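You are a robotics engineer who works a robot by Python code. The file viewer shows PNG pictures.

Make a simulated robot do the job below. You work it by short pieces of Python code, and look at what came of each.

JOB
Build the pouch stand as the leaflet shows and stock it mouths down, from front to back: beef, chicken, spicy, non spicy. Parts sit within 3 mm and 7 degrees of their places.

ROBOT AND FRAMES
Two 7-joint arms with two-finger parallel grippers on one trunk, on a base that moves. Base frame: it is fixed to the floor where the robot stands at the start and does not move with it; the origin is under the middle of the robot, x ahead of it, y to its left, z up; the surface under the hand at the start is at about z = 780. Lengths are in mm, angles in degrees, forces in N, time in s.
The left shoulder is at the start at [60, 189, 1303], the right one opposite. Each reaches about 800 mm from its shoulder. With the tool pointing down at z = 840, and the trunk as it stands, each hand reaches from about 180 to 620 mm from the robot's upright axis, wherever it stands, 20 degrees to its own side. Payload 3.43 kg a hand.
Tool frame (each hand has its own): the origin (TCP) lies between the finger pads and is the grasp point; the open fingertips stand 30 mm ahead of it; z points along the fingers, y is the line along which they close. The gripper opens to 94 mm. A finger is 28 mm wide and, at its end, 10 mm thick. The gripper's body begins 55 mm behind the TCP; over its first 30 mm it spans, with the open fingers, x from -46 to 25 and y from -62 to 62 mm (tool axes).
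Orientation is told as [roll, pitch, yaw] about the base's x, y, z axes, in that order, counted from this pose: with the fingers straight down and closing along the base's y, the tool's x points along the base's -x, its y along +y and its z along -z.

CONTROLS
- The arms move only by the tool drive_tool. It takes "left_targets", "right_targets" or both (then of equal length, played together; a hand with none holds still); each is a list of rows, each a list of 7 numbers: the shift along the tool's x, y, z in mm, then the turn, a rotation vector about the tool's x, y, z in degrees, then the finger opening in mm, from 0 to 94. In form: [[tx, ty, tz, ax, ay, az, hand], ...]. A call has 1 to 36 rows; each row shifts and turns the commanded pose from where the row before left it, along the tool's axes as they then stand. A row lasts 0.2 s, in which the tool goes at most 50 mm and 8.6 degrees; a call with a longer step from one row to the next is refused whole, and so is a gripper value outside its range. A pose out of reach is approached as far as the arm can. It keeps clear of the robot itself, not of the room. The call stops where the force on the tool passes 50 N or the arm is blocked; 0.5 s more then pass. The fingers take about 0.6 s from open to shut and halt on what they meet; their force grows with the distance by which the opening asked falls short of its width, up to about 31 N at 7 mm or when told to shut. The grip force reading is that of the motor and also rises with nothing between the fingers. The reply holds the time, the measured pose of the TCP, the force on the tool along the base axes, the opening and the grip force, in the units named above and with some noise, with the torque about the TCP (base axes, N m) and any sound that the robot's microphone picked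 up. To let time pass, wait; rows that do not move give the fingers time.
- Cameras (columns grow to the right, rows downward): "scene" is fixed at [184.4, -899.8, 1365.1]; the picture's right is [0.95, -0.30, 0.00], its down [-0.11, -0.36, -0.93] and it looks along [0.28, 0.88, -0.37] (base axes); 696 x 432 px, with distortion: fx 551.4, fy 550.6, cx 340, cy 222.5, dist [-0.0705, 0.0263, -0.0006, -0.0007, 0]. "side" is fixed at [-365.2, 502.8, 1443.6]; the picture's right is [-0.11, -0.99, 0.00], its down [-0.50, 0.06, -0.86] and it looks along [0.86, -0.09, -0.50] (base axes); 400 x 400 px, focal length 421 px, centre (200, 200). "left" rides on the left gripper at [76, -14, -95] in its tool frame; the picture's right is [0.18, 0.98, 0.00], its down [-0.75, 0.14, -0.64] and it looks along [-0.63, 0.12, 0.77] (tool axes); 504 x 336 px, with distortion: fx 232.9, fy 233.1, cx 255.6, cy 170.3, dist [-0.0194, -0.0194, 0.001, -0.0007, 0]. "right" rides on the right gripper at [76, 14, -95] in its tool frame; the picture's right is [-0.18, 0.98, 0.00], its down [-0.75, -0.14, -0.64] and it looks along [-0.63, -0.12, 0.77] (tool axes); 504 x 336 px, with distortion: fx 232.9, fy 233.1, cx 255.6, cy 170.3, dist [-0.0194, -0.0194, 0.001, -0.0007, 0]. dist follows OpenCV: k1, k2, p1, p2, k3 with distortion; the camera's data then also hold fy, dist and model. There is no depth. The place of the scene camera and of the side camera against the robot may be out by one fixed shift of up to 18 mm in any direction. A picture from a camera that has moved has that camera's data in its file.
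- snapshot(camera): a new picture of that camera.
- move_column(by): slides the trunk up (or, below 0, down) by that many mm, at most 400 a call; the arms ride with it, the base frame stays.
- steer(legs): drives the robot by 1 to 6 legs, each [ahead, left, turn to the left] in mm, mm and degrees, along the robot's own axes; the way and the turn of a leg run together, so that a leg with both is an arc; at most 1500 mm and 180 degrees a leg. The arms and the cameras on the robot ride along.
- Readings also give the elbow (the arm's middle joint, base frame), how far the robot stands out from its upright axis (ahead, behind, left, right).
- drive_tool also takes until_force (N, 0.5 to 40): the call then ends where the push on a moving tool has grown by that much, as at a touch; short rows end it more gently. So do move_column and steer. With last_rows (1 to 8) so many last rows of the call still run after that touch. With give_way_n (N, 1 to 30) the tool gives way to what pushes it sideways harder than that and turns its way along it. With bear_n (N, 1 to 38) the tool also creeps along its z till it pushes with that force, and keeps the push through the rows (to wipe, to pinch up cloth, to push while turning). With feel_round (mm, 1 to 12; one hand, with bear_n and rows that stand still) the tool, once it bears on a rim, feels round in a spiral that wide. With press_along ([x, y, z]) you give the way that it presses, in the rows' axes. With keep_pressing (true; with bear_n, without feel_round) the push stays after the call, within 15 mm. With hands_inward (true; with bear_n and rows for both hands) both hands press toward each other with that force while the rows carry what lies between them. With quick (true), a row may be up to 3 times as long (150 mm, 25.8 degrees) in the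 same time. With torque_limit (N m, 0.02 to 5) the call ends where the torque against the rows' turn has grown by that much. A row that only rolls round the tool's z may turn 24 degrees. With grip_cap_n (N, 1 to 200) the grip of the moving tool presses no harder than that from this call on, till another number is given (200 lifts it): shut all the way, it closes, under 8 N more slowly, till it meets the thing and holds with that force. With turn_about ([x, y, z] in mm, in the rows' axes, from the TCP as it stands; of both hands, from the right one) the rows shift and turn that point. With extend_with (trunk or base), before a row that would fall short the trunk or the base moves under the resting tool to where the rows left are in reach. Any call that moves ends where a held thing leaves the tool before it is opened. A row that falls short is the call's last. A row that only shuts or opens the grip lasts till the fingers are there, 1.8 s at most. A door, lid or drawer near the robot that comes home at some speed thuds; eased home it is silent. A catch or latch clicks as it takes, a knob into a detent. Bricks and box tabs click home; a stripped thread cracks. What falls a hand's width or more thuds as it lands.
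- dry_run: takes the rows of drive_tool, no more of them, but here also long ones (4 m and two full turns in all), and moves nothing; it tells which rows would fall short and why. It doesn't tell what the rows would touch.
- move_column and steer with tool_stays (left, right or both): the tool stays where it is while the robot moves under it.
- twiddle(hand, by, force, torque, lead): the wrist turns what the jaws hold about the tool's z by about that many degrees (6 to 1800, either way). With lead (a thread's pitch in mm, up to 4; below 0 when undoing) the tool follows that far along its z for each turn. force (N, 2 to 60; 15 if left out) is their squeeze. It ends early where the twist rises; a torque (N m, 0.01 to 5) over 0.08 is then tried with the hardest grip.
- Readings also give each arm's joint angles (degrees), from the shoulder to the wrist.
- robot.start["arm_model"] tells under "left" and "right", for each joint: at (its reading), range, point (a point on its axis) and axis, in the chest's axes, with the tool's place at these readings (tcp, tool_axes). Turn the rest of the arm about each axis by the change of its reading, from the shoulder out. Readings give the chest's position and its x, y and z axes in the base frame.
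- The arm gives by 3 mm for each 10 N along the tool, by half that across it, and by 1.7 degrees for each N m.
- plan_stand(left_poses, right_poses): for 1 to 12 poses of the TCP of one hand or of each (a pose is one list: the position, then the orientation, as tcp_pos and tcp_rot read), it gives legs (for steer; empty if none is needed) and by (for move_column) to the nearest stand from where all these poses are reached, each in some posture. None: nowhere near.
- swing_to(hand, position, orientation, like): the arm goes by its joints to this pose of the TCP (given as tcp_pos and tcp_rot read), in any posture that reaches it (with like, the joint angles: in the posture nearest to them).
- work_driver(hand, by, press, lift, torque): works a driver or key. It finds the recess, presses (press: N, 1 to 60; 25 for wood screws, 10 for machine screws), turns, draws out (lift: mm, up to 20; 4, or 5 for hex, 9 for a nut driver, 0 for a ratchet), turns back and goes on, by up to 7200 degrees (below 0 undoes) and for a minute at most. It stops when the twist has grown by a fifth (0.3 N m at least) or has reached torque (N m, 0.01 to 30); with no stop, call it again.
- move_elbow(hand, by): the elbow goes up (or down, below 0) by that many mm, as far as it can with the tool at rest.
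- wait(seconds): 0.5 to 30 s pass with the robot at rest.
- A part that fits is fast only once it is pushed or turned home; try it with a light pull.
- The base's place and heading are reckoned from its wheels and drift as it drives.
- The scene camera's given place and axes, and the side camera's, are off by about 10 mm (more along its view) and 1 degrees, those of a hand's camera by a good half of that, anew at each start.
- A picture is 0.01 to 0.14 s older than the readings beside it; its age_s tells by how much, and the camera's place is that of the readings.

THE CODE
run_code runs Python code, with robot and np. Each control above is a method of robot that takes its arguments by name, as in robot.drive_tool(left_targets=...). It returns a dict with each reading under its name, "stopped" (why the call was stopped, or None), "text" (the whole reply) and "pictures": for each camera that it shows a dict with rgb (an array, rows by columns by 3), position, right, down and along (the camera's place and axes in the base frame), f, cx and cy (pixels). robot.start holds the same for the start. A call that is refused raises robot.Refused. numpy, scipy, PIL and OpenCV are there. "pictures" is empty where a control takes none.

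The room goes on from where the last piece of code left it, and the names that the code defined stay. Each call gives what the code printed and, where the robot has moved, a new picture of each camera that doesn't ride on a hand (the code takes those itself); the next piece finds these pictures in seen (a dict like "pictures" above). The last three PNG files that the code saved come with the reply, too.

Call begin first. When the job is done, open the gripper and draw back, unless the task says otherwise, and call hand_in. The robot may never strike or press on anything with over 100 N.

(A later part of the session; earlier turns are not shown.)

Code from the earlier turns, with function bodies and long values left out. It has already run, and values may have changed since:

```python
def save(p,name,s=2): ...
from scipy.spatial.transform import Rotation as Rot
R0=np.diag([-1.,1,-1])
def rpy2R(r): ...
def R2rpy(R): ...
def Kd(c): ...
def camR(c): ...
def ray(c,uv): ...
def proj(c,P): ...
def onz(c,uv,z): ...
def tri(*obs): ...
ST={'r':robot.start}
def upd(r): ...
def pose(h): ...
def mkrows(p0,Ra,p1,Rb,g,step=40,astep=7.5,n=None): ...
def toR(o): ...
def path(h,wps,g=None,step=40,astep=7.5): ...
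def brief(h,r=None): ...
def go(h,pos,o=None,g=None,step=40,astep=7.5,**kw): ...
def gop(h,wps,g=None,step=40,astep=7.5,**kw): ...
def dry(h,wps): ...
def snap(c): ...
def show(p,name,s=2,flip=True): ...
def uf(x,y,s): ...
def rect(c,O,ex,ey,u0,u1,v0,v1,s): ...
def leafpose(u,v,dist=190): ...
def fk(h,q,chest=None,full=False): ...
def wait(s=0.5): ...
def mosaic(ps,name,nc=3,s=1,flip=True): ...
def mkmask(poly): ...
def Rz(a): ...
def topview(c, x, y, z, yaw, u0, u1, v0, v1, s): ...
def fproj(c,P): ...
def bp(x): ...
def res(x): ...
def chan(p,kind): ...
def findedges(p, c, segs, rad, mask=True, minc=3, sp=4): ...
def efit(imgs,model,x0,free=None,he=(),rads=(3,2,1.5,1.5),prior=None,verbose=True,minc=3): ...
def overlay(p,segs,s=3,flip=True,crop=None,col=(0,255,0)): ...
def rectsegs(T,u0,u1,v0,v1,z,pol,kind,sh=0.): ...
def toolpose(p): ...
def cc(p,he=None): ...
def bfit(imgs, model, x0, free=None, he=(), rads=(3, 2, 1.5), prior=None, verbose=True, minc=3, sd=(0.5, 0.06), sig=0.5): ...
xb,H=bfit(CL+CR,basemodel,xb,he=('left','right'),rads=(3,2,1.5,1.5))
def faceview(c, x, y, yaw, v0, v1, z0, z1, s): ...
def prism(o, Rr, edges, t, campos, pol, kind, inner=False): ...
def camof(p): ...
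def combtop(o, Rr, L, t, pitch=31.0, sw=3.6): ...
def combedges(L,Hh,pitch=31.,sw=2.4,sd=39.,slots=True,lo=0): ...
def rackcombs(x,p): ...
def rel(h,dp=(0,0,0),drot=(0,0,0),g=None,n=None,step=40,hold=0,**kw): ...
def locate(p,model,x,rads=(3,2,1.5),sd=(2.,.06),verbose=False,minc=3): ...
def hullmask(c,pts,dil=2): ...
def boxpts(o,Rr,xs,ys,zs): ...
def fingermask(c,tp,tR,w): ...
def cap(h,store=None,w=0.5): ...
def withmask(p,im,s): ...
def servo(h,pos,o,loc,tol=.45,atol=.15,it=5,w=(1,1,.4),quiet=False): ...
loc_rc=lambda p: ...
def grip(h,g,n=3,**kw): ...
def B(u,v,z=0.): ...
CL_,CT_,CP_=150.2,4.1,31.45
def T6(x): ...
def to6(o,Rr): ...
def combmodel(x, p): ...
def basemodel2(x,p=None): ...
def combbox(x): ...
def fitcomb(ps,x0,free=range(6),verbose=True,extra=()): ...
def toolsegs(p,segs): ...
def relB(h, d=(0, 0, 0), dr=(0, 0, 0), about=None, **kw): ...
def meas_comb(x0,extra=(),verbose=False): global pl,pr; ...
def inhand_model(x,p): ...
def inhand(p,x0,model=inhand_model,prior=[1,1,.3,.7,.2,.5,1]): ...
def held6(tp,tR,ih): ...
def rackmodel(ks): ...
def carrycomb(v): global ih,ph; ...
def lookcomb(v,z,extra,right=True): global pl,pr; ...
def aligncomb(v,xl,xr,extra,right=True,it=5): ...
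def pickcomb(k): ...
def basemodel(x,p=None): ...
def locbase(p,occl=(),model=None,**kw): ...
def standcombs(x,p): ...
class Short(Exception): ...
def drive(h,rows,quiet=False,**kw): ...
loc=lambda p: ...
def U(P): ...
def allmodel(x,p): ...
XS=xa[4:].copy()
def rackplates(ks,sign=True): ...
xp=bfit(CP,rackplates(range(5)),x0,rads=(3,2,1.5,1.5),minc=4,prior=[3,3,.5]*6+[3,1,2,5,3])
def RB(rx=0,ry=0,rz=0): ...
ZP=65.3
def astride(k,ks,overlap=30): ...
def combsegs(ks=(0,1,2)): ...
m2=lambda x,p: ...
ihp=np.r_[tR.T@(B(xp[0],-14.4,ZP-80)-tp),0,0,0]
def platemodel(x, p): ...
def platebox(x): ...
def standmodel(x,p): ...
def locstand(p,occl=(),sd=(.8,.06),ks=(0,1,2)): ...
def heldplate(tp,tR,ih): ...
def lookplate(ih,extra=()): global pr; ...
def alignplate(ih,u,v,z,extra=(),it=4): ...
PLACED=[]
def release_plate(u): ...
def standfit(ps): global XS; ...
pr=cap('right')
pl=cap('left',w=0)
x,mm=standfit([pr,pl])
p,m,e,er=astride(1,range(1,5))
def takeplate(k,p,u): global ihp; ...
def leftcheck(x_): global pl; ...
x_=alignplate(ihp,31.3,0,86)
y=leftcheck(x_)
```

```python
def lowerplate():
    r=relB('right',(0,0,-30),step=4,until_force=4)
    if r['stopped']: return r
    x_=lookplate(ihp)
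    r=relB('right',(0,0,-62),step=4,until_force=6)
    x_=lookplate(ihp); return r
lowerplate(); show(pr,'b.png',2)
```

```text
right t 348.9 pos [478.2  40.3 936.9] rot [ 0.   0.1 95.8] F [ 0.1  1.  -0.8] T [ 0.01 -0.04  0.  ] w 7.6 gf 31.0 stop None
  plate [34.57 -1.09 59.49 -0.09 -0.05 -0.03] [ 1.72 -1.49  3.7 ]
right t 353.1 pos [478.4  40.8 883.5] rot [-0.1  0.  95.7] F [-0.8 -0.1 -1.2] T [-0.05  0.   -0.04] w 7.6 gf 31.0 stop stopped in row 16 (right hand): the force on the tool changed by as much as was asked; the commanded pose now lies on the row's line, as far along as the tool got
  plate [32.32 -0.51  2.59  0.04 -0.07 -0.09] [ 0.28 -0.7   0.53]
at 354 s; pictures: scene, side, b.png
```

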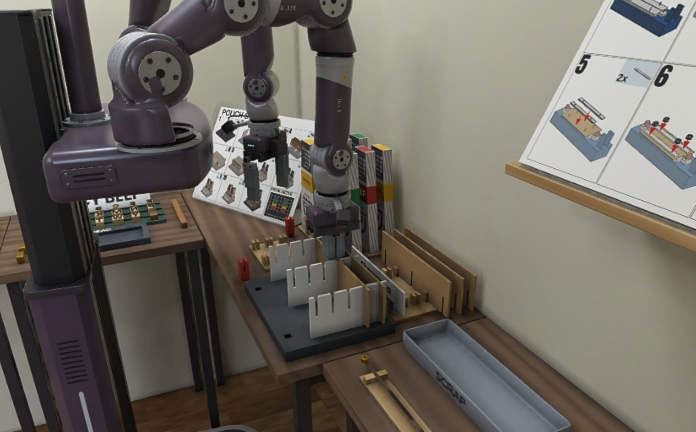

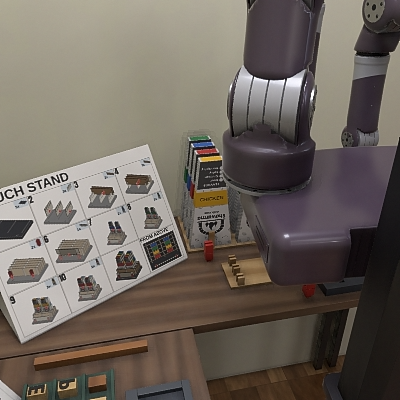

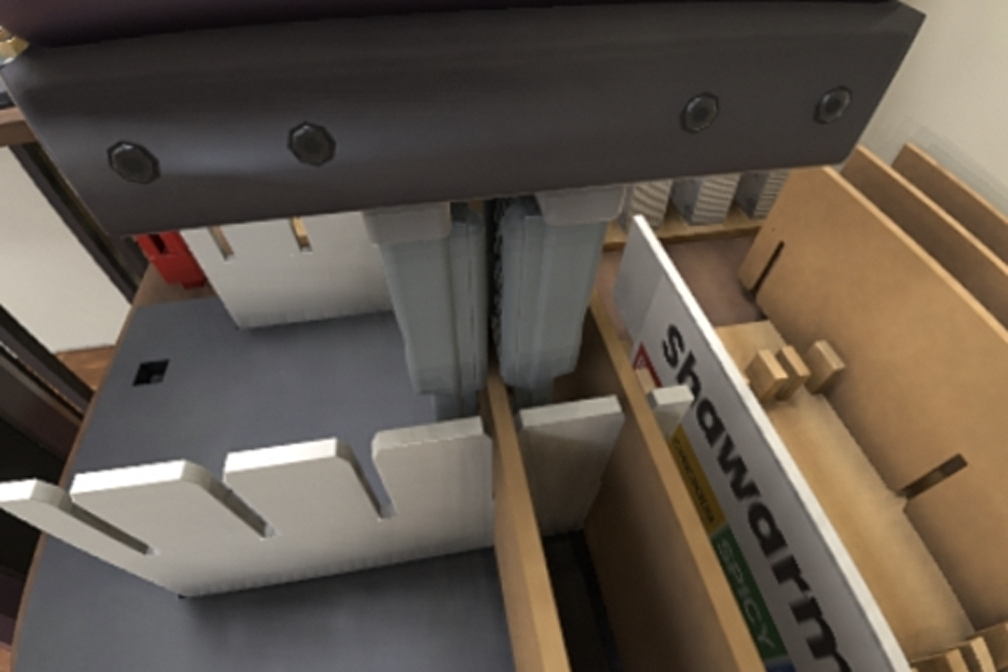

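```python
release_plate(31.4)
pr=cap('right'); x,mm=standfit([pr]); save(overlay(pr,mm(x,pr),2),'b.png',1)
gop('right',[(B(196,10,160),RB(0,0,90)),(B(196,10,112),None)],g=14)
p,m,e,er=astride(2,range(2,5)); save(overlay(p,m(xp,p),2),'a.png',1)
```

```text
n [195] mad [0.15]
 x [  -0.05  117.41   -0.13   -0.14    0.02 -117.2    80.52   62.45   80.58   31.44   81.24]
 sd [0.26 0.4  0.25 0.28 0.3  1.5  0.28 0.47 1.73 0.27 1.92]
right t 359.9 pos [643.9  41.3 913.7] rot [-0.1 -0.3 96.1] F [ 0.2 -0.6  0.4] T [-0.02  0.03 -0.02] w 13.7 gf 0.0 stop None
  err [-0.69  0.86 -2.3 ] [-0.31  0.12 -0.4 ]
  err [ 0.15 -0.65 -0.27] [ 0.12 -0.15  0.04]
right t 363.5 pos [642.   44.  866.1] rot [ 0.2  0.1 95.7] F [-0.3  0.1  0.2] T [-0.01 -0.02  0.  ] w 13.7 gf 0.1 stop None
  err [ 1.22 -0.78  0.02] [ 0.16 -0.13  0.03]
  err [-0.44  0.76  0.01] [ 0.1  -0.06  0.02]
  err [-0.73 -0.51 -0.03] [ 0.12 -0.07  0.02]
  err [ 0.   -0.18  0.86] [-0.07  0.17  0.05]
at 367 s; pictures: scene, side, b.png, a.png
```

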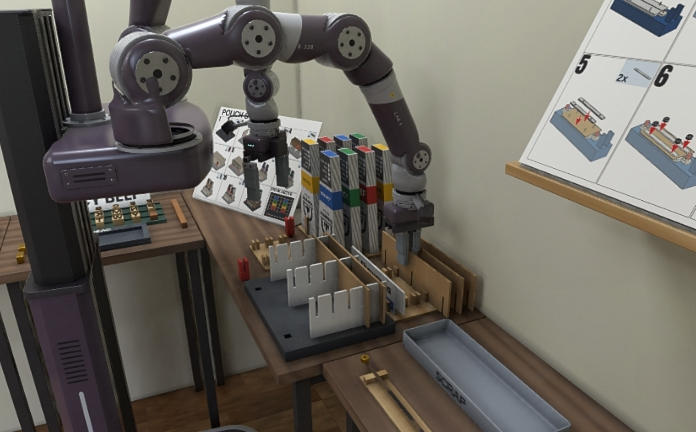

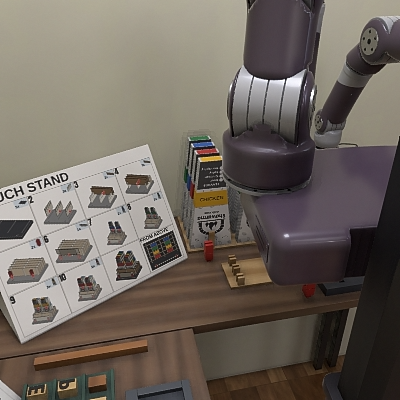

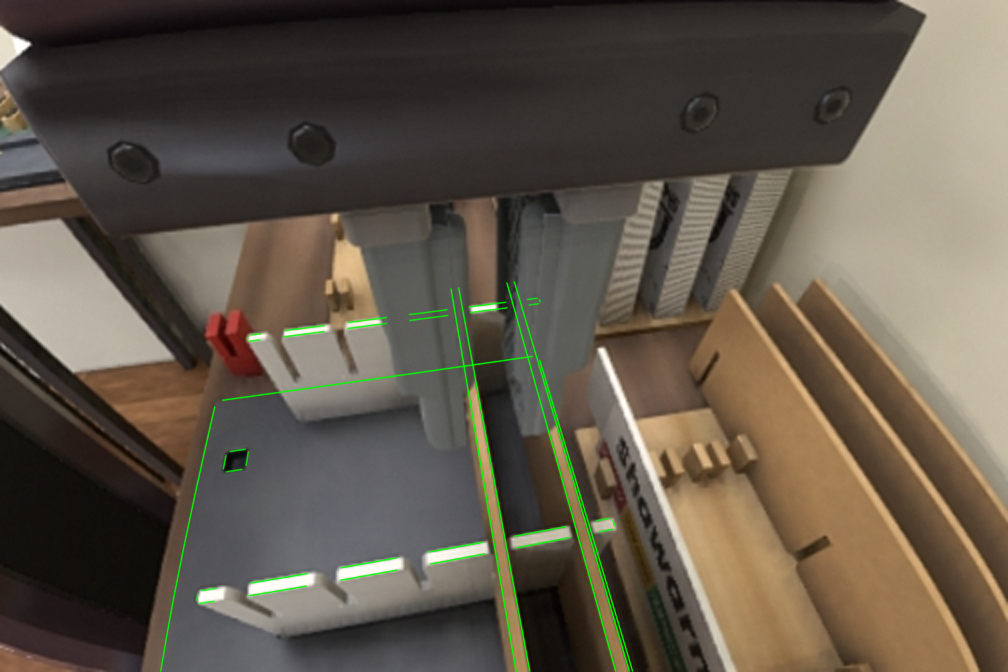

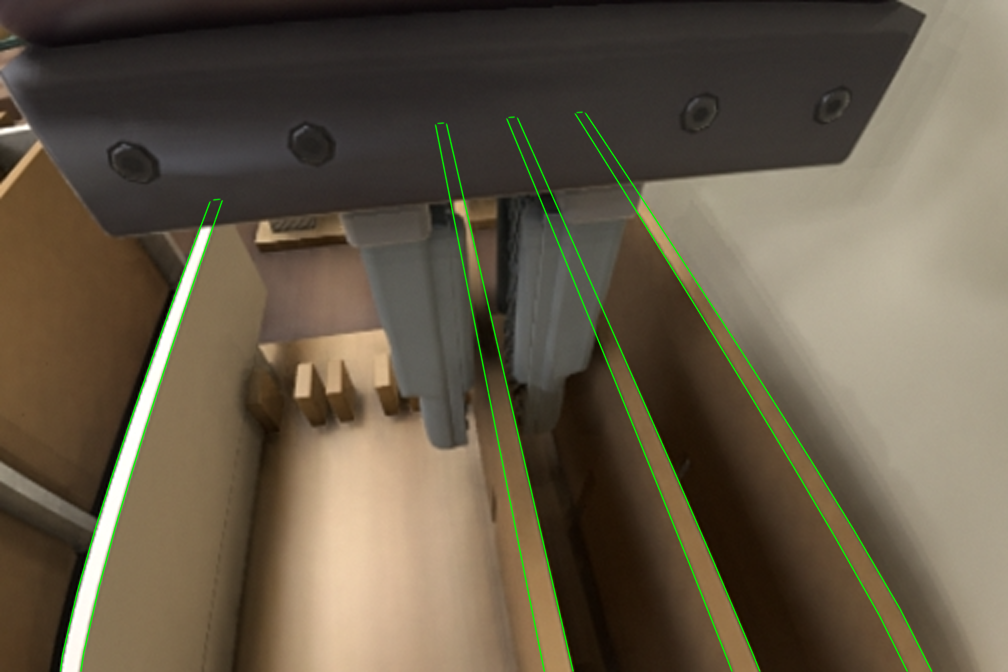

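```python
takeplate(2,p,0)
x_=alignplate(ihp,-.1,0,86)
y=leftcheck(x_)
if abs(y[1])<1.3 and abs(x_[0])<.9: lowerplate()
show(pr,'b.png',2); print(ST['r']['right_joint angles'])
```

```text
[24.25  0.   79.12  0.    0.    0.  ]
right t 368.3 pos [644.1  43.5 865.5] rot [-0.1 -0.1 95.7] F [ 0.5 -0.4 -0.1] T [-0.02  0.03 -0.01] w 7.7 gf 31.0 stop None
right t 369.8 pos [642.7  42.5 890.8] rot [-0.1 -0.1 95.7] F [ 0.7  0.1 -0.9] T [ 0.01  0.01 -0.01] w 7.7 gf 31.0 stop None
right t 373.3 pos [445.5  36.4 980.7] rot [-0.1 -0.1 95.7] F [ 0.2 -0.3 -0.9] T [0.01 0.   0.03] w 7.7 gf 30.5 stop None
  plate [ -1.3   -0.65 100.5    0.05  -0.13  -0.21] [-0.87  0.44 -0.03]
  plate [-0.73  0.11 85.91  0.04 -0.18  0.31] [-0.8  -0.35 -0.29]
  plate [ 0.21 -0.08 86.06  0.04 -0.16  0.32] [-1.82  0.36  0.21]
  plate [-0.05  0.18 86.01  0.05 -0.1  -0.22] [-1.11  0.8   0.27]
  left sees [-0.05 -0.39 87.07  0.08 -0.1  -0.22] [-0.37  0.43 -0.25]
right t 378.8 pos [446.6  37.4 935.8] rot [ 0.   0.  95.7] F [ 0.2  0.1 -1. ] T [-0.02  0.02  0.01] w 7.7 gf 31.4 stop None
  plate [ 0.14  0.17 56.02  0.04 -0.08 -0.22] [-0.26 -0.05  0.05]
right t 383.0 pos [447.4  37.3 881. ] rot [-0.1 -0.1 95.7] F [ 2.  -0.3 -0.3] T [ 0.   -0.03 -0.02] w 7.7 gf 31.0 stop stopped in row 16 (right hand): the force on the tool changed by as much as was asked; the commanded pose now lies on the row's line, as far along as the tool got
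  plate [ 0.52  0.67  1.46  0.13 -0.12 -0.2 ] [-0.67  0.1   0.18]
[-16.0, 45.5, 34.9, 105.7, -0.1, -6.2, -79.8]
at 384 s; pictures: scene, side, b.png
```

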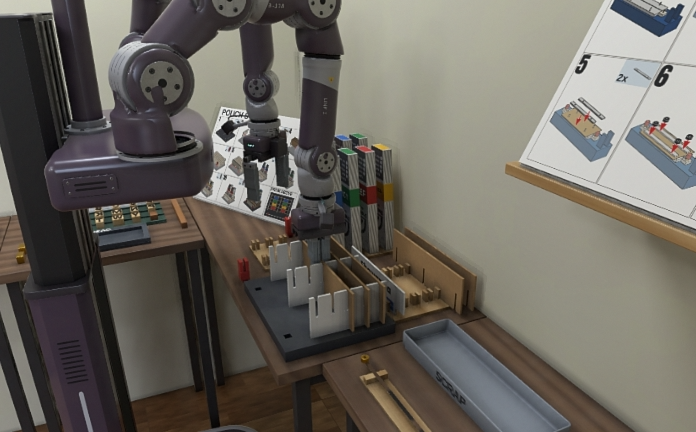

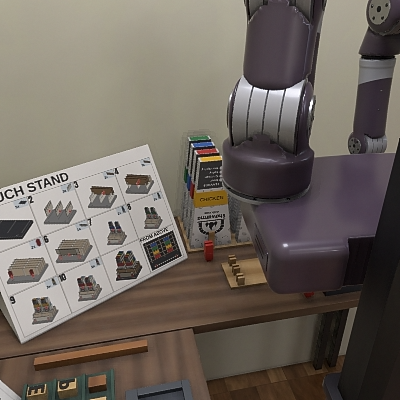

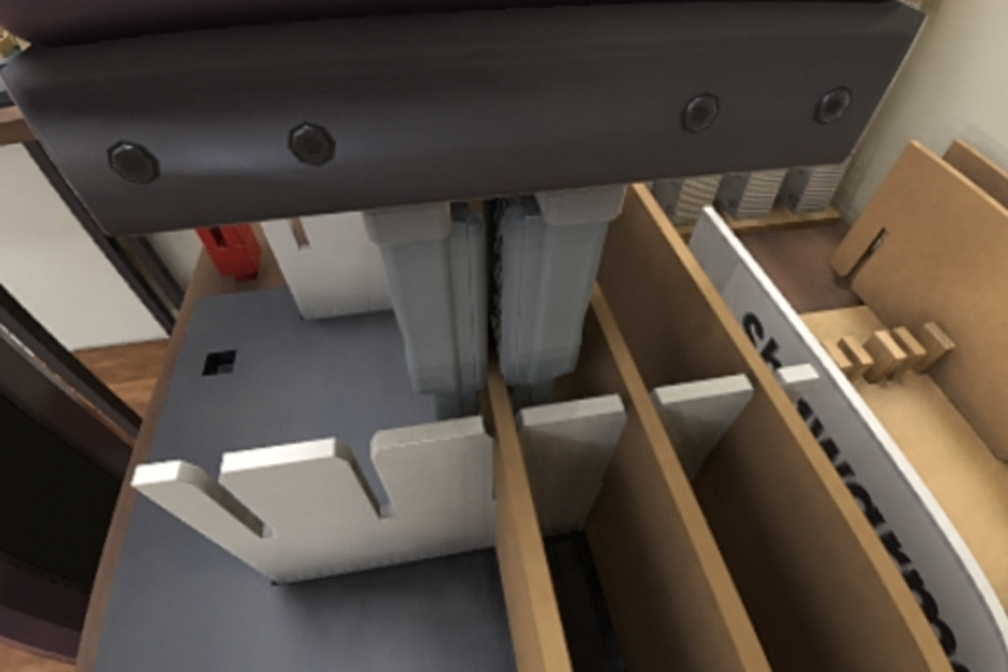

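```python
release_plate(0)
pr=cap('right'); x,mm=standfit([pr])
gop('right',[(B(150,10,160),RB(0,0,90)),(B(212,10,125),None)],g=14)
for i in range(2):
    r=relB('right',(18,0,0),step=.6,until_force=2.5); print(U(pose('right')[0]),r['right_joint angles'])
    if r['stopped']: break
pr=cap('right'); show(pr,'a.png',2)
```

```text
n [245] mad [0.2]
 x [   0.01  117.23    0.02   -0.28    0.02 -117.2    80.5    62.4    80.86   31.39   81.37    0.54   81.53]
 sd [0.27 0.42 0.25 0.28 0.3  1.5  0.28 0.63 1.52 0.45 1.74 0.25 1.92]
right t 390.2 pos [659.5  45.5 924.2] rot [ 0.3  0.1 95.9] F [0.5 0.6 0.3] T [-0.03 -0.03  0.03] w 14.4 gf 0.1 stop None
right t 396.6 pos [676.3  46.4 924.3] rot [ 0.2  0.  96. ] F [0.2 0.2 0.7] T [-0.01 -0.01  0.  ] w 14.4 gf 0.0 stop None
[229.88   9.27 123.43] [-10.0, 71.7, 7.3, 62.7, 0.0, 38.4, -86.2]
right t 398.2 pos [678.1  48.4 925.7] rot [ 0.   0.  95.9] F [-2.1  0.8 -0.6] T [ 0.01 -0.09 -0.07] w 14.4 gf 0.0 stop stopped in row 6 (right hand): the force on the tool changed by as much as was asked; the commanded pose now lies on the row's line, as far along as the tool got
[231.88  11.08 124.83] [-10.0, 71.9, 7.2, 62.5, 0.0, 38.3, -86.1]
at 399 s; pictures: scene, side, a.png
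```

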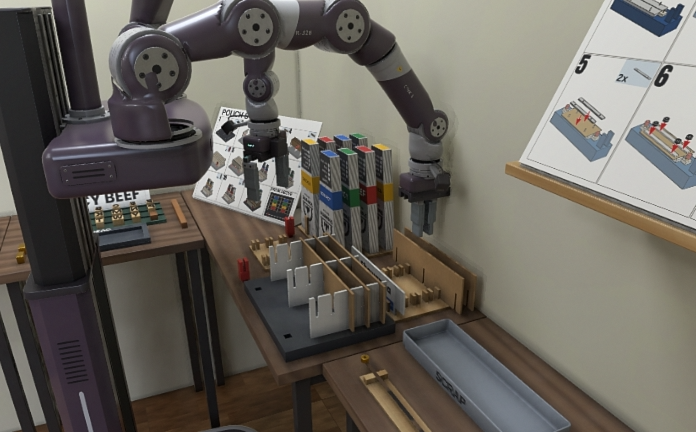

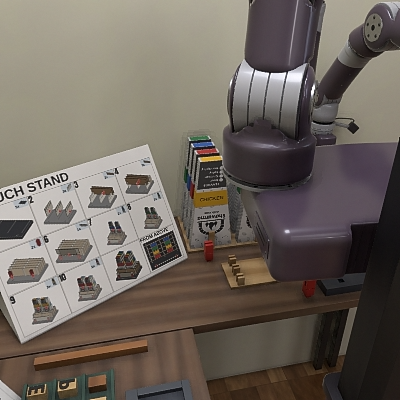

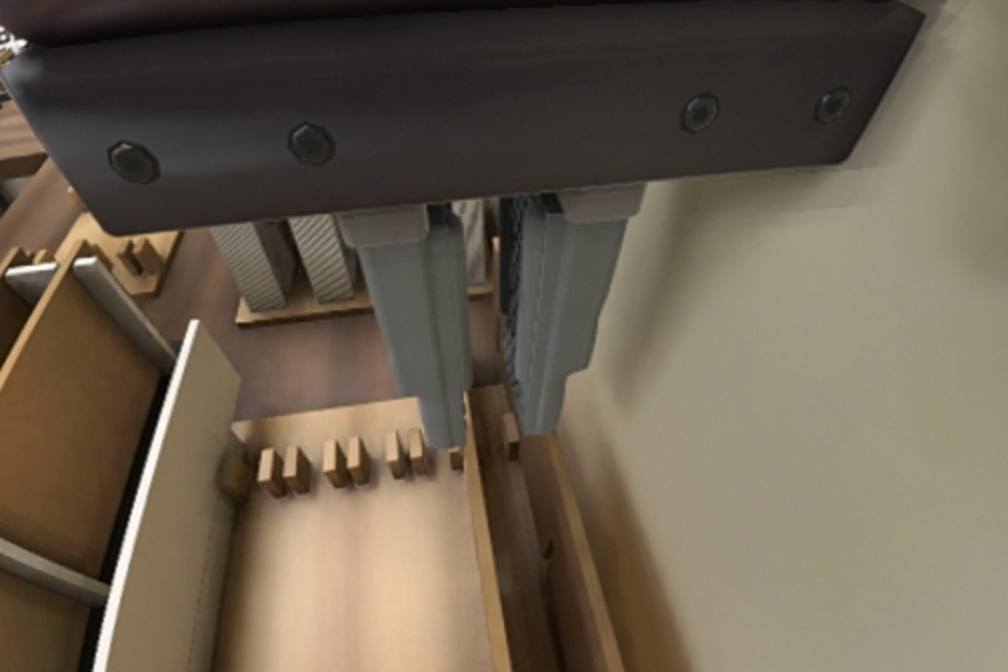

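```python
relB('right',(-7,0,0),step=3)
go('right',B(224.5,10,112),RB(0,0,90),step=6)
p,m,e,er=astride(3,range(3,5)); save(overlay(p,m(xp,p),2),'a.png',1)
```

```text
right t 399.6 pos [671.7  46.5 924.9] rot [ 0.  -0.1 95.9] F [-0.2  0.  -1.2] T [-0.02  0.01  0.01] w 14.4 gf 0.1 stop None
right t 400.6 pos [670.8  48.8 913.2] rot [ 0.1 -0.1 95.9] F [0.1 0.  0. ] T [0.01 0.   0.  ] w 14.4 gf 0.1 stop None
  err [ 0.96 -1.91 -2.48] [-0.06 -0.03 -0.12]
  err [0.38 0.9  0.41] [-0.04 -0.03 -0.1 ]
  err [0.27 0.69 0.46] [-0.04 -0.03 -0.1 ]
right t 405.1 pos [671.7  45.5 866.5] rot [ 0.1 -0.1 95.9] F [ 0.7 -0.3 -0.5] T [0.   0.01 0.01] w 14.4 gf 0.0 stop None
  err [-0.44  0.67  0.17] [-0.1  -0.06 -0.14]
  err [0.3  0.35 0.25] [-0.04 -0.1  -0.12]
at 406 s; pictures: scene, side, a.png
```

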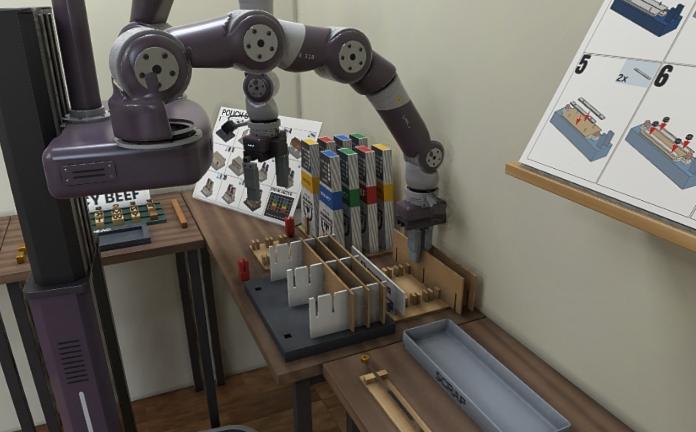

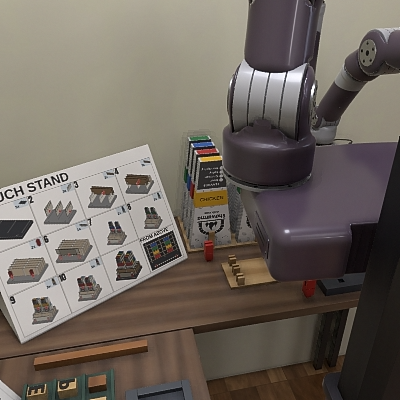

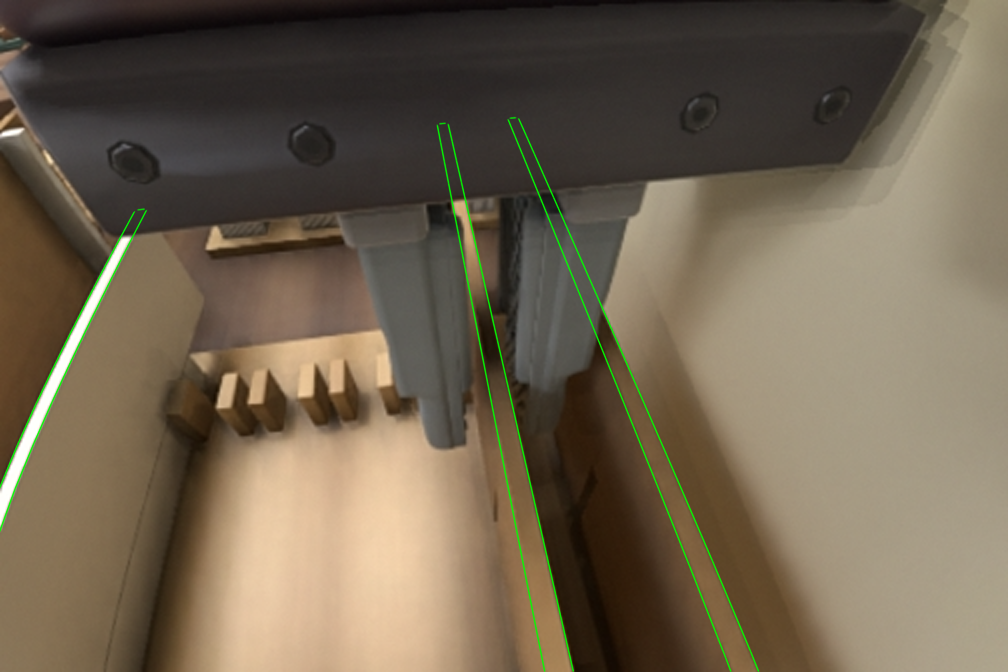

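```python
tp,tR=toolpose(p); ihp=np.r_[tR.T@(B(xp[9],-14.4,ZP-80)-tp),0,0,0]; ihp[1]=0; print(ihp)
grip('right',0,4)
relB('right',(0,0,26),step=5,hold=2)
gop('right',[(B(205,10,110),None),(B(170,10,182),None),(B(-31.4,24,180),RB(0,0,90))],step=22)
x_=alignplate(ihp,-31.5,0,86)
y=leftcheck(x_)
if abs(y[1])<1.3 and abs(x_[0]+31.5)<.9: lowerplate()
show(pr,'b.png',2); print(ST['r']['right_joint angles'])
```

```text
[23.76  0.   79.73  0.    0.    0.  ]
right t 407.6 pos [670.8  45.8 866.4] rot [-0.1  0.2 95.5] F [0.  0.1 1.1] T [-0.04  0.01  0.01] w 7.4 gf 30.5 stop None
right t 409.3 pos [671.4  46.1 891.2] rot [-0.1  0.1 95.5] F [ 0.3  0.5 -0.6] T [0.   0.02 0.  ] w 7.4 gf 31.0 stop None
right t 413.0 pos [415.2  34.  980.6] rot [ 0.2 -0.2 95.9] F [ 0.1  0.9 -0.7] T [-0.01  0.    0.  ] w 7.4 gf 30.7 stop None
  plate [-32.87   0.94 100.83   0.22   0.19   0.09] [-1.32 -0.06 -0.2 ]
  plate [-30.97  -0.1   86.41  -0.39  -0.04   0.09] [-1.5   0.15  0.05]
  plate [-31.35  -0.44  85.58   0.04  -0.21   0.12] [-0.8   0.01 -1.01]
  left sees [-31.35  -0.28  87.35   0.19  -0.21   0.12] [-0.57 -0.1  -0.08]
right t 417.9 pos [415.8  32.5 936.3] rot [-0.2 -0.1 96. ] F [ 0.  -0.3 -0.1] T [ 0.03  0.06 -0.02] w 7.4 gf 31.2 stop None
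  plate [-30.96  -0.05  55.7    0.11  -0.14   0.11] [-1.2   0.54  0.29]
right t 422.1 pos [416.2  34.3 881.8] rot [-0.2  0.  96. ] F [ 0.7 -0.4 -1.5] T [-0.05 -0.04 -0.09] w 7.4 gf 30.8 stop stopped in row 16 (right hand): the force on the tool changed by as much as was asked; the commanded pose now lies on the row's line, as far along as the tool got
  plate [-30.65   0.67   1.6    0.04  -0.14  -0.01] [-1.5   0.85 -0.59]
[-16.8, 46.1, 40.4, 106.1, -0.1, -12.8, -79.2]
at 423 s; pictures: scene, side, b.png
```

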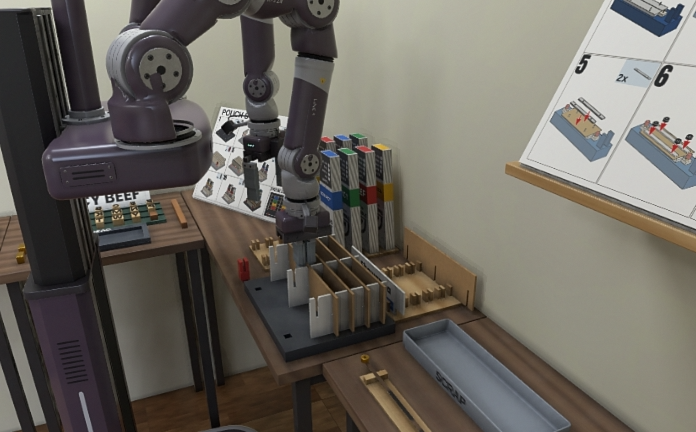

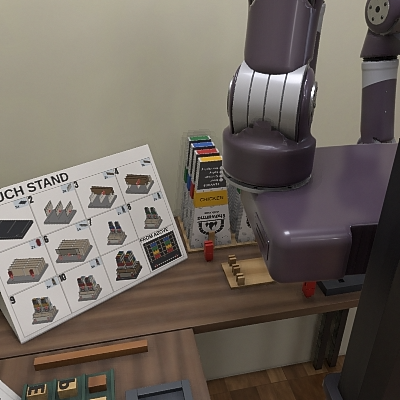

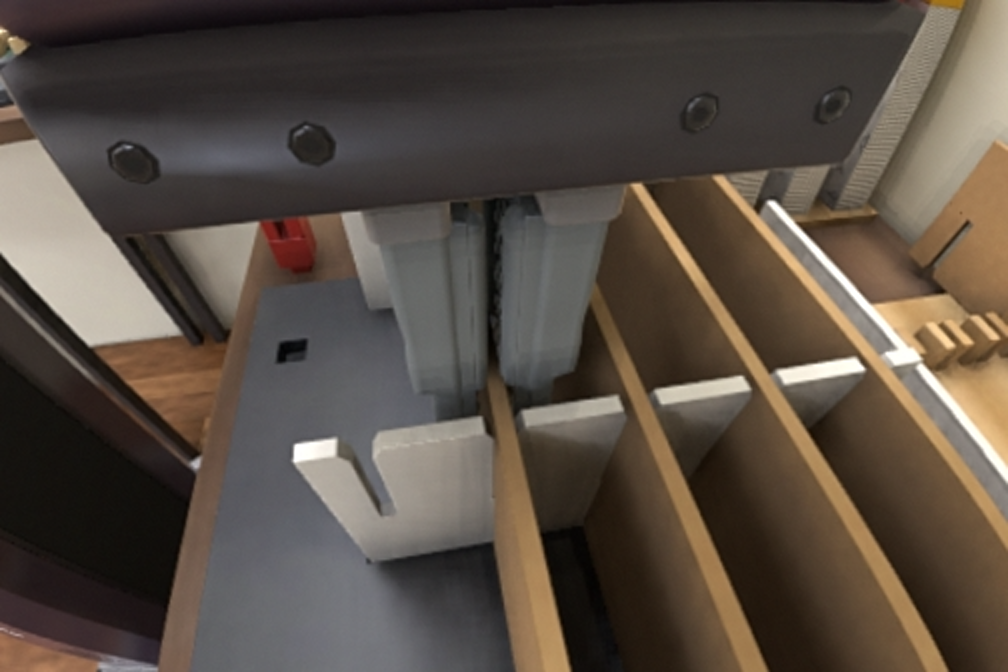

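```python
release_plate(-31.45)
pr=cap('right'); x,mm=standfit([pr])
grip('right',0,4); pz=cap('right')
RK=[]
for pos,o in [(B(190,10,130),RB(0,0,90)),(B(195,-40,100),RB(0,0,90)),(B(200,-14,120),RB(0,-10,0))]:
    go('right',pos,o,g=40,quiet=True); cap('right',RK)
show(RK[1],'a.png',3); show(RK[2],'b.png',3); save(pz['rgb'][::-1,::-1][90:240,170:340].copy(),'c.png',5)
```

```text
n [308] mad [0.17]
 x [   0.05  117.12    0.15   -0.41    0.02 -117.2    80.58   62.36   80.8    31.3    81.25    0.36   81.66  -30.73   81.21]
 sd [0.29 0.45 0.23 0.28 0.3  1.5  0.28 0.75 1.31 0.62 1.51 0.44 1.74 0.23 1.95]
right t 427.6 pos [418.   32.9 972.1] rot [-0.1  0.  96.1] F [ 0.5  0.1 -0.1] T [ 0.04 -0.01  0.  ] w 0.0 gf 21.0 stop None
at 435 s; pictures: scene, side, a.png, b.png, c.png
```

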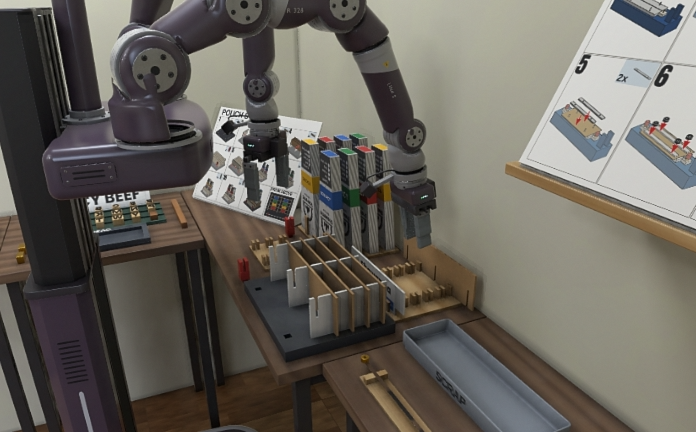

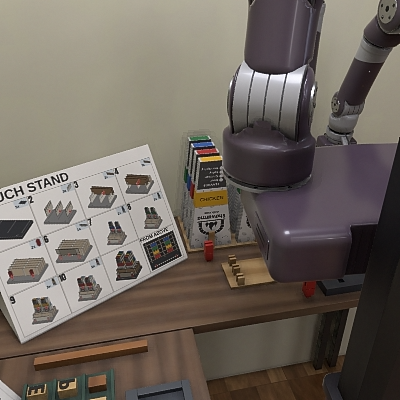

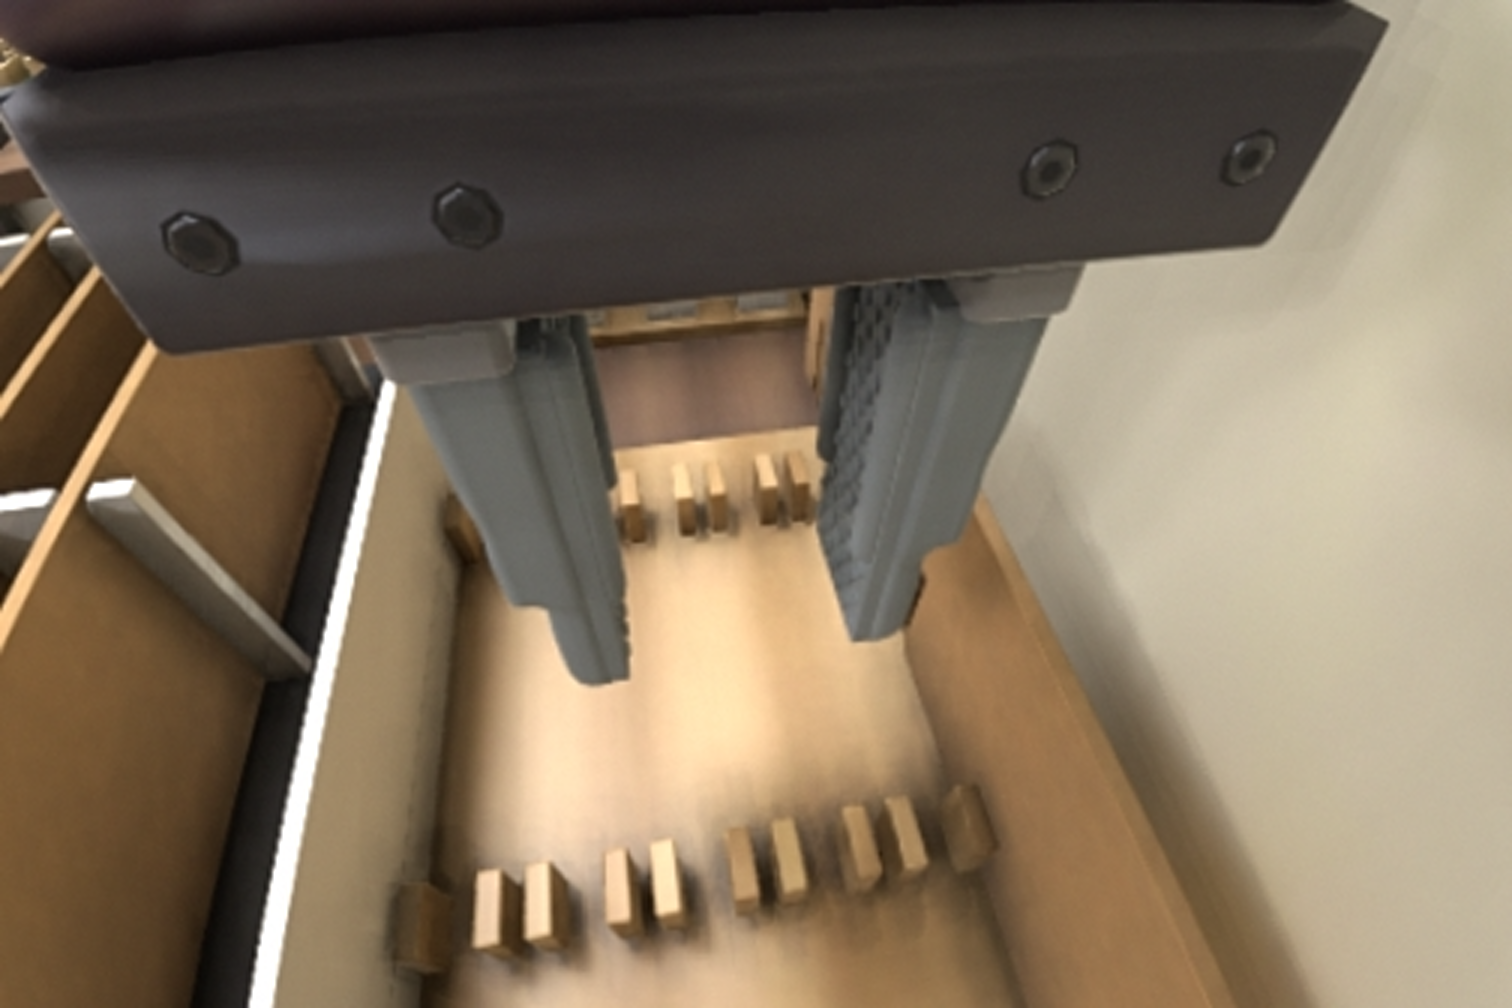

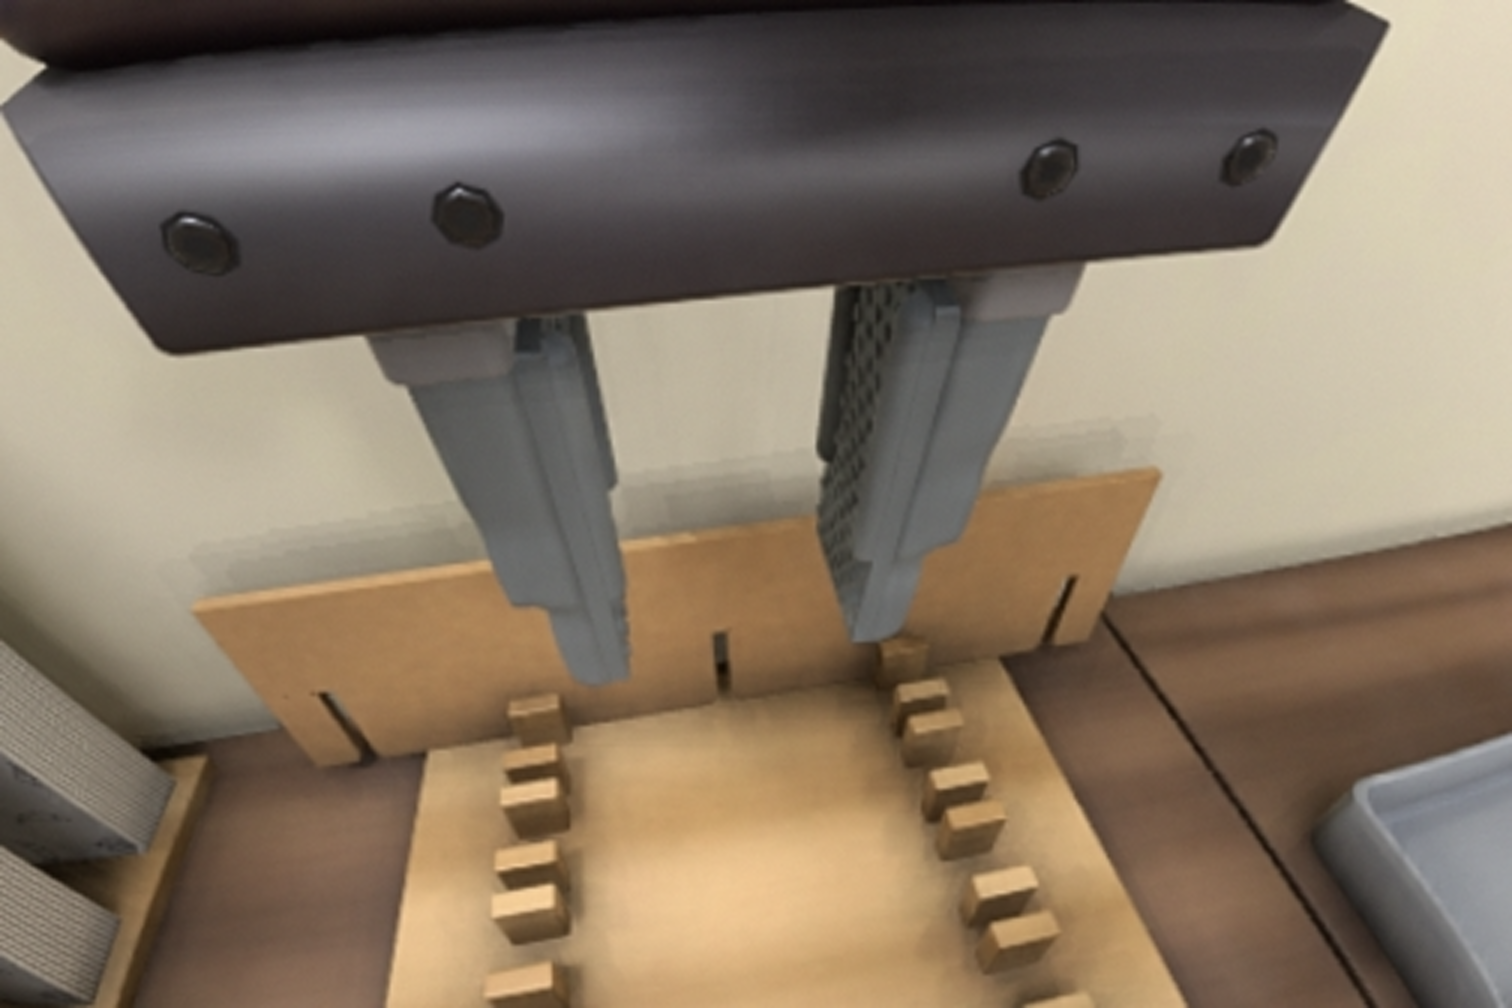

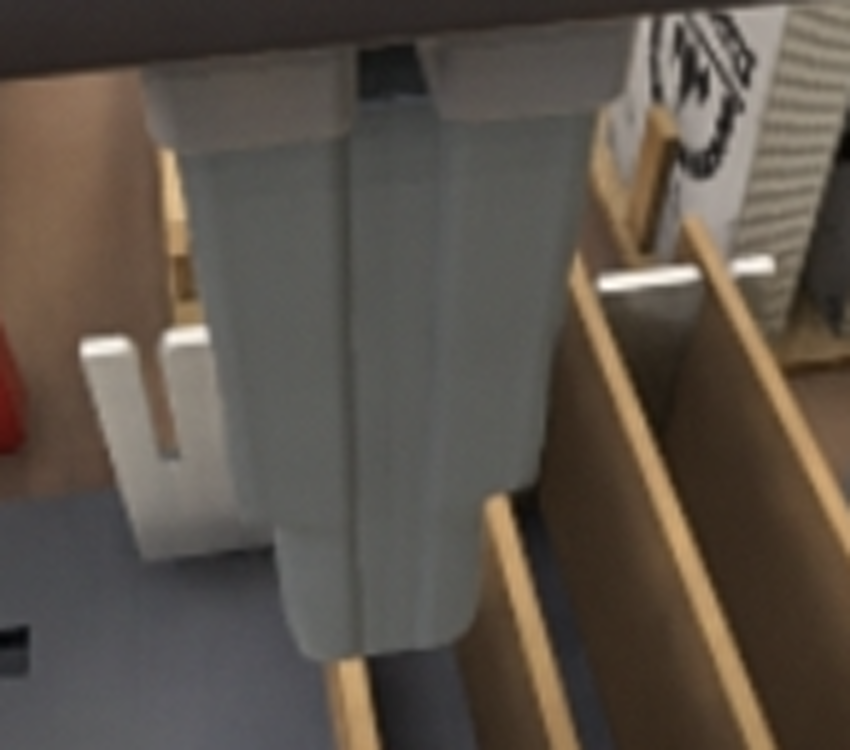

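```python
c=cc(RK[2]); zb=xb[2]+ZP-80
for bot,top in [((508,944),(494,918)),((568,932),(557,903)),((992,974),(988,940)),((521,746),(510,712))]:
    P=onz(c,uf(*bot,3),zb); o,v=ray(c,uf(*top,3)); t=((P-o)[:2]@v[:2])/(v[:2]@v[:2]); print(U(P),U(o+v*t))
for th in (14,16,18,20):
    for d in (10,14,18):
        t=np.radians(th); print(th,d,'corner u',round(254+47.5*np.cos(t)-(85-d)*np.sin(t),1),end=' | ')
    print()
```

```text
[190.    54.71 -14.7 ] [190.56  53.95   2.62]
[190.26  38.57 -14.7 ] [190.74  37.66   4.42]
[159.64 -69.74 -14.7 ] [163.44 -66.87   1.02]
[250.09  54.52 -14.7 ] [250.5   53.53   4.45]
14 10 corner u 281.9 | 14 14 corner u 282.9 | 14 18 corner u 283.9 | 
16 10 corner u 279.0 | 16 14 corner u 280.1 | 16 18 corner u 281.2 | 
18 10 corner u 276.0 | 18 14 corner u 277.2 | 18 18 corner u 278.5 | 
20 10 corner u 273.0 | 20 14 corner u 274.4 | 20 18 corner u 275.7 |
at 435 s; pictures: none, as the robot has not moved
```

```python
R5=Rz(xb[3])@Rot.from_euler('y',-20,degrees=True).as_matrix()@Rz(90-.2)@R0
tcp5=B(xp[12],9.6,58.7)-R5@np.array([0,0,23.]); print(U(tcp5))
pre=tcp5-R5[:,2]*28
gop('right',[(B(185,0,130),RB(0,0,50)),(B(190,10,125),RB(0,0,90)),(B(215,10,115),R5),(pre,R5)],g=20,step=20); print(ST['r']['right_joint angles'])
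m=rackplates([4]); loc5=lambda p:locate(p,m,xp,sd=(.6,.06),minc=4)
p,e,er=servo('right',pre,R5,loc5,tol=.8,atol=.35,it=2)
r=rel('right',R5[:,2]*28,step=3,until_force=3)
p=cap('right'); tp,tR=loc5(p); print(U(tp)-U(tcp5),p['d']); save(overlay(p,m(xp,p),3),'a.png',1)
```

```text
[246.09   9.6   80.31]
right t 439.3 pos [681.7  47.1 908.6] rot [-20.    0.   95.6] F [0.5 0.7 0.5] T [-0.03  0.04  0.02] w 20.1 gf 0.0 stop None
[-10.4, 62.8, 22.1, 71.5, -23.9, 3.8, -61.9]
  err [0.65 1.12 0.11] [0.06 0.04 0.18]
  err [ 0.19  0.28 -0.18] [0.01 0.14 0.14]
right t 443.2 pos [692.3  49.7 880.9] rot [-20.    0.   95.7] F [ 0.6 -0.5  0. ] T [-0.01 -0.01  0.01] w 20.1 gf 0.1 stop None
[-0.33  1.27 -0.27] [-0.31  0.18 -0.51  0.02 -0.   -0.04]
at 444 s; pictures: scene, side, a.png
```

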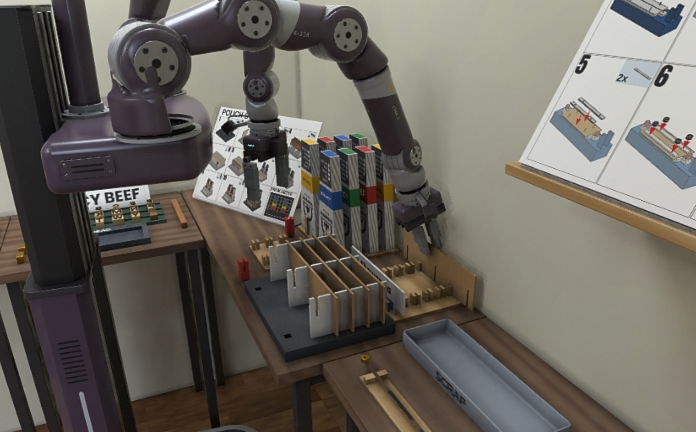

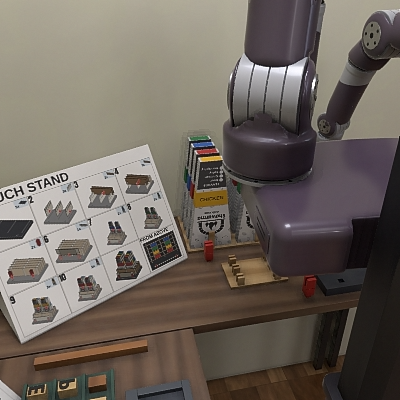

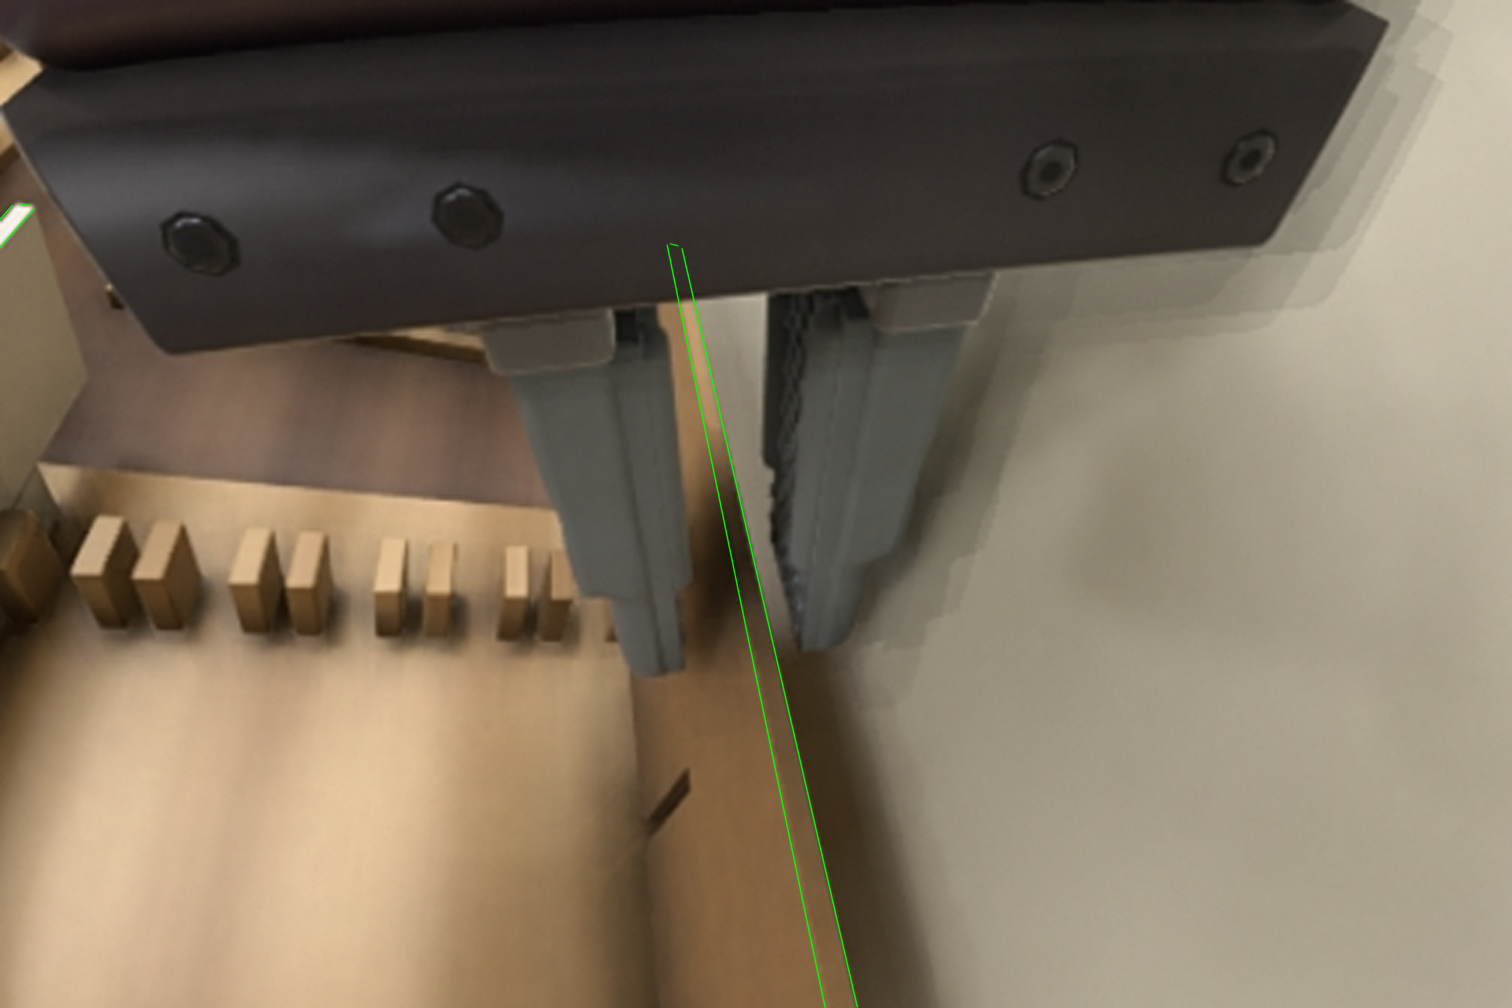

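```python
v5=U(tp)[1]
relB('right',(-1.3,0,0),quiet=True)
grip('right',0,8,grip_cap_n=10)
wait(.5); brief('right')
p=cap('right'); show(p,'a.png',2)
```

```text
right t 446.8 pos [689.1  47.8 882. ] rot [-19.5  -0.1  95.6] F [-3.1 -2.4  2. ] T [ 0.    0.26 -0.01] w 6.2 gf 22.1 stop None
right t 447.3 pos [689.1  47.8 882. ] rot [-19.4  -0.1  95.6] F [-2.5 -1.2  1.6] T [ 0.03  0.28 -0.01] w 6.2 gf 21.6 stop None
at 448 s; pictures: scene, side, a.png
```

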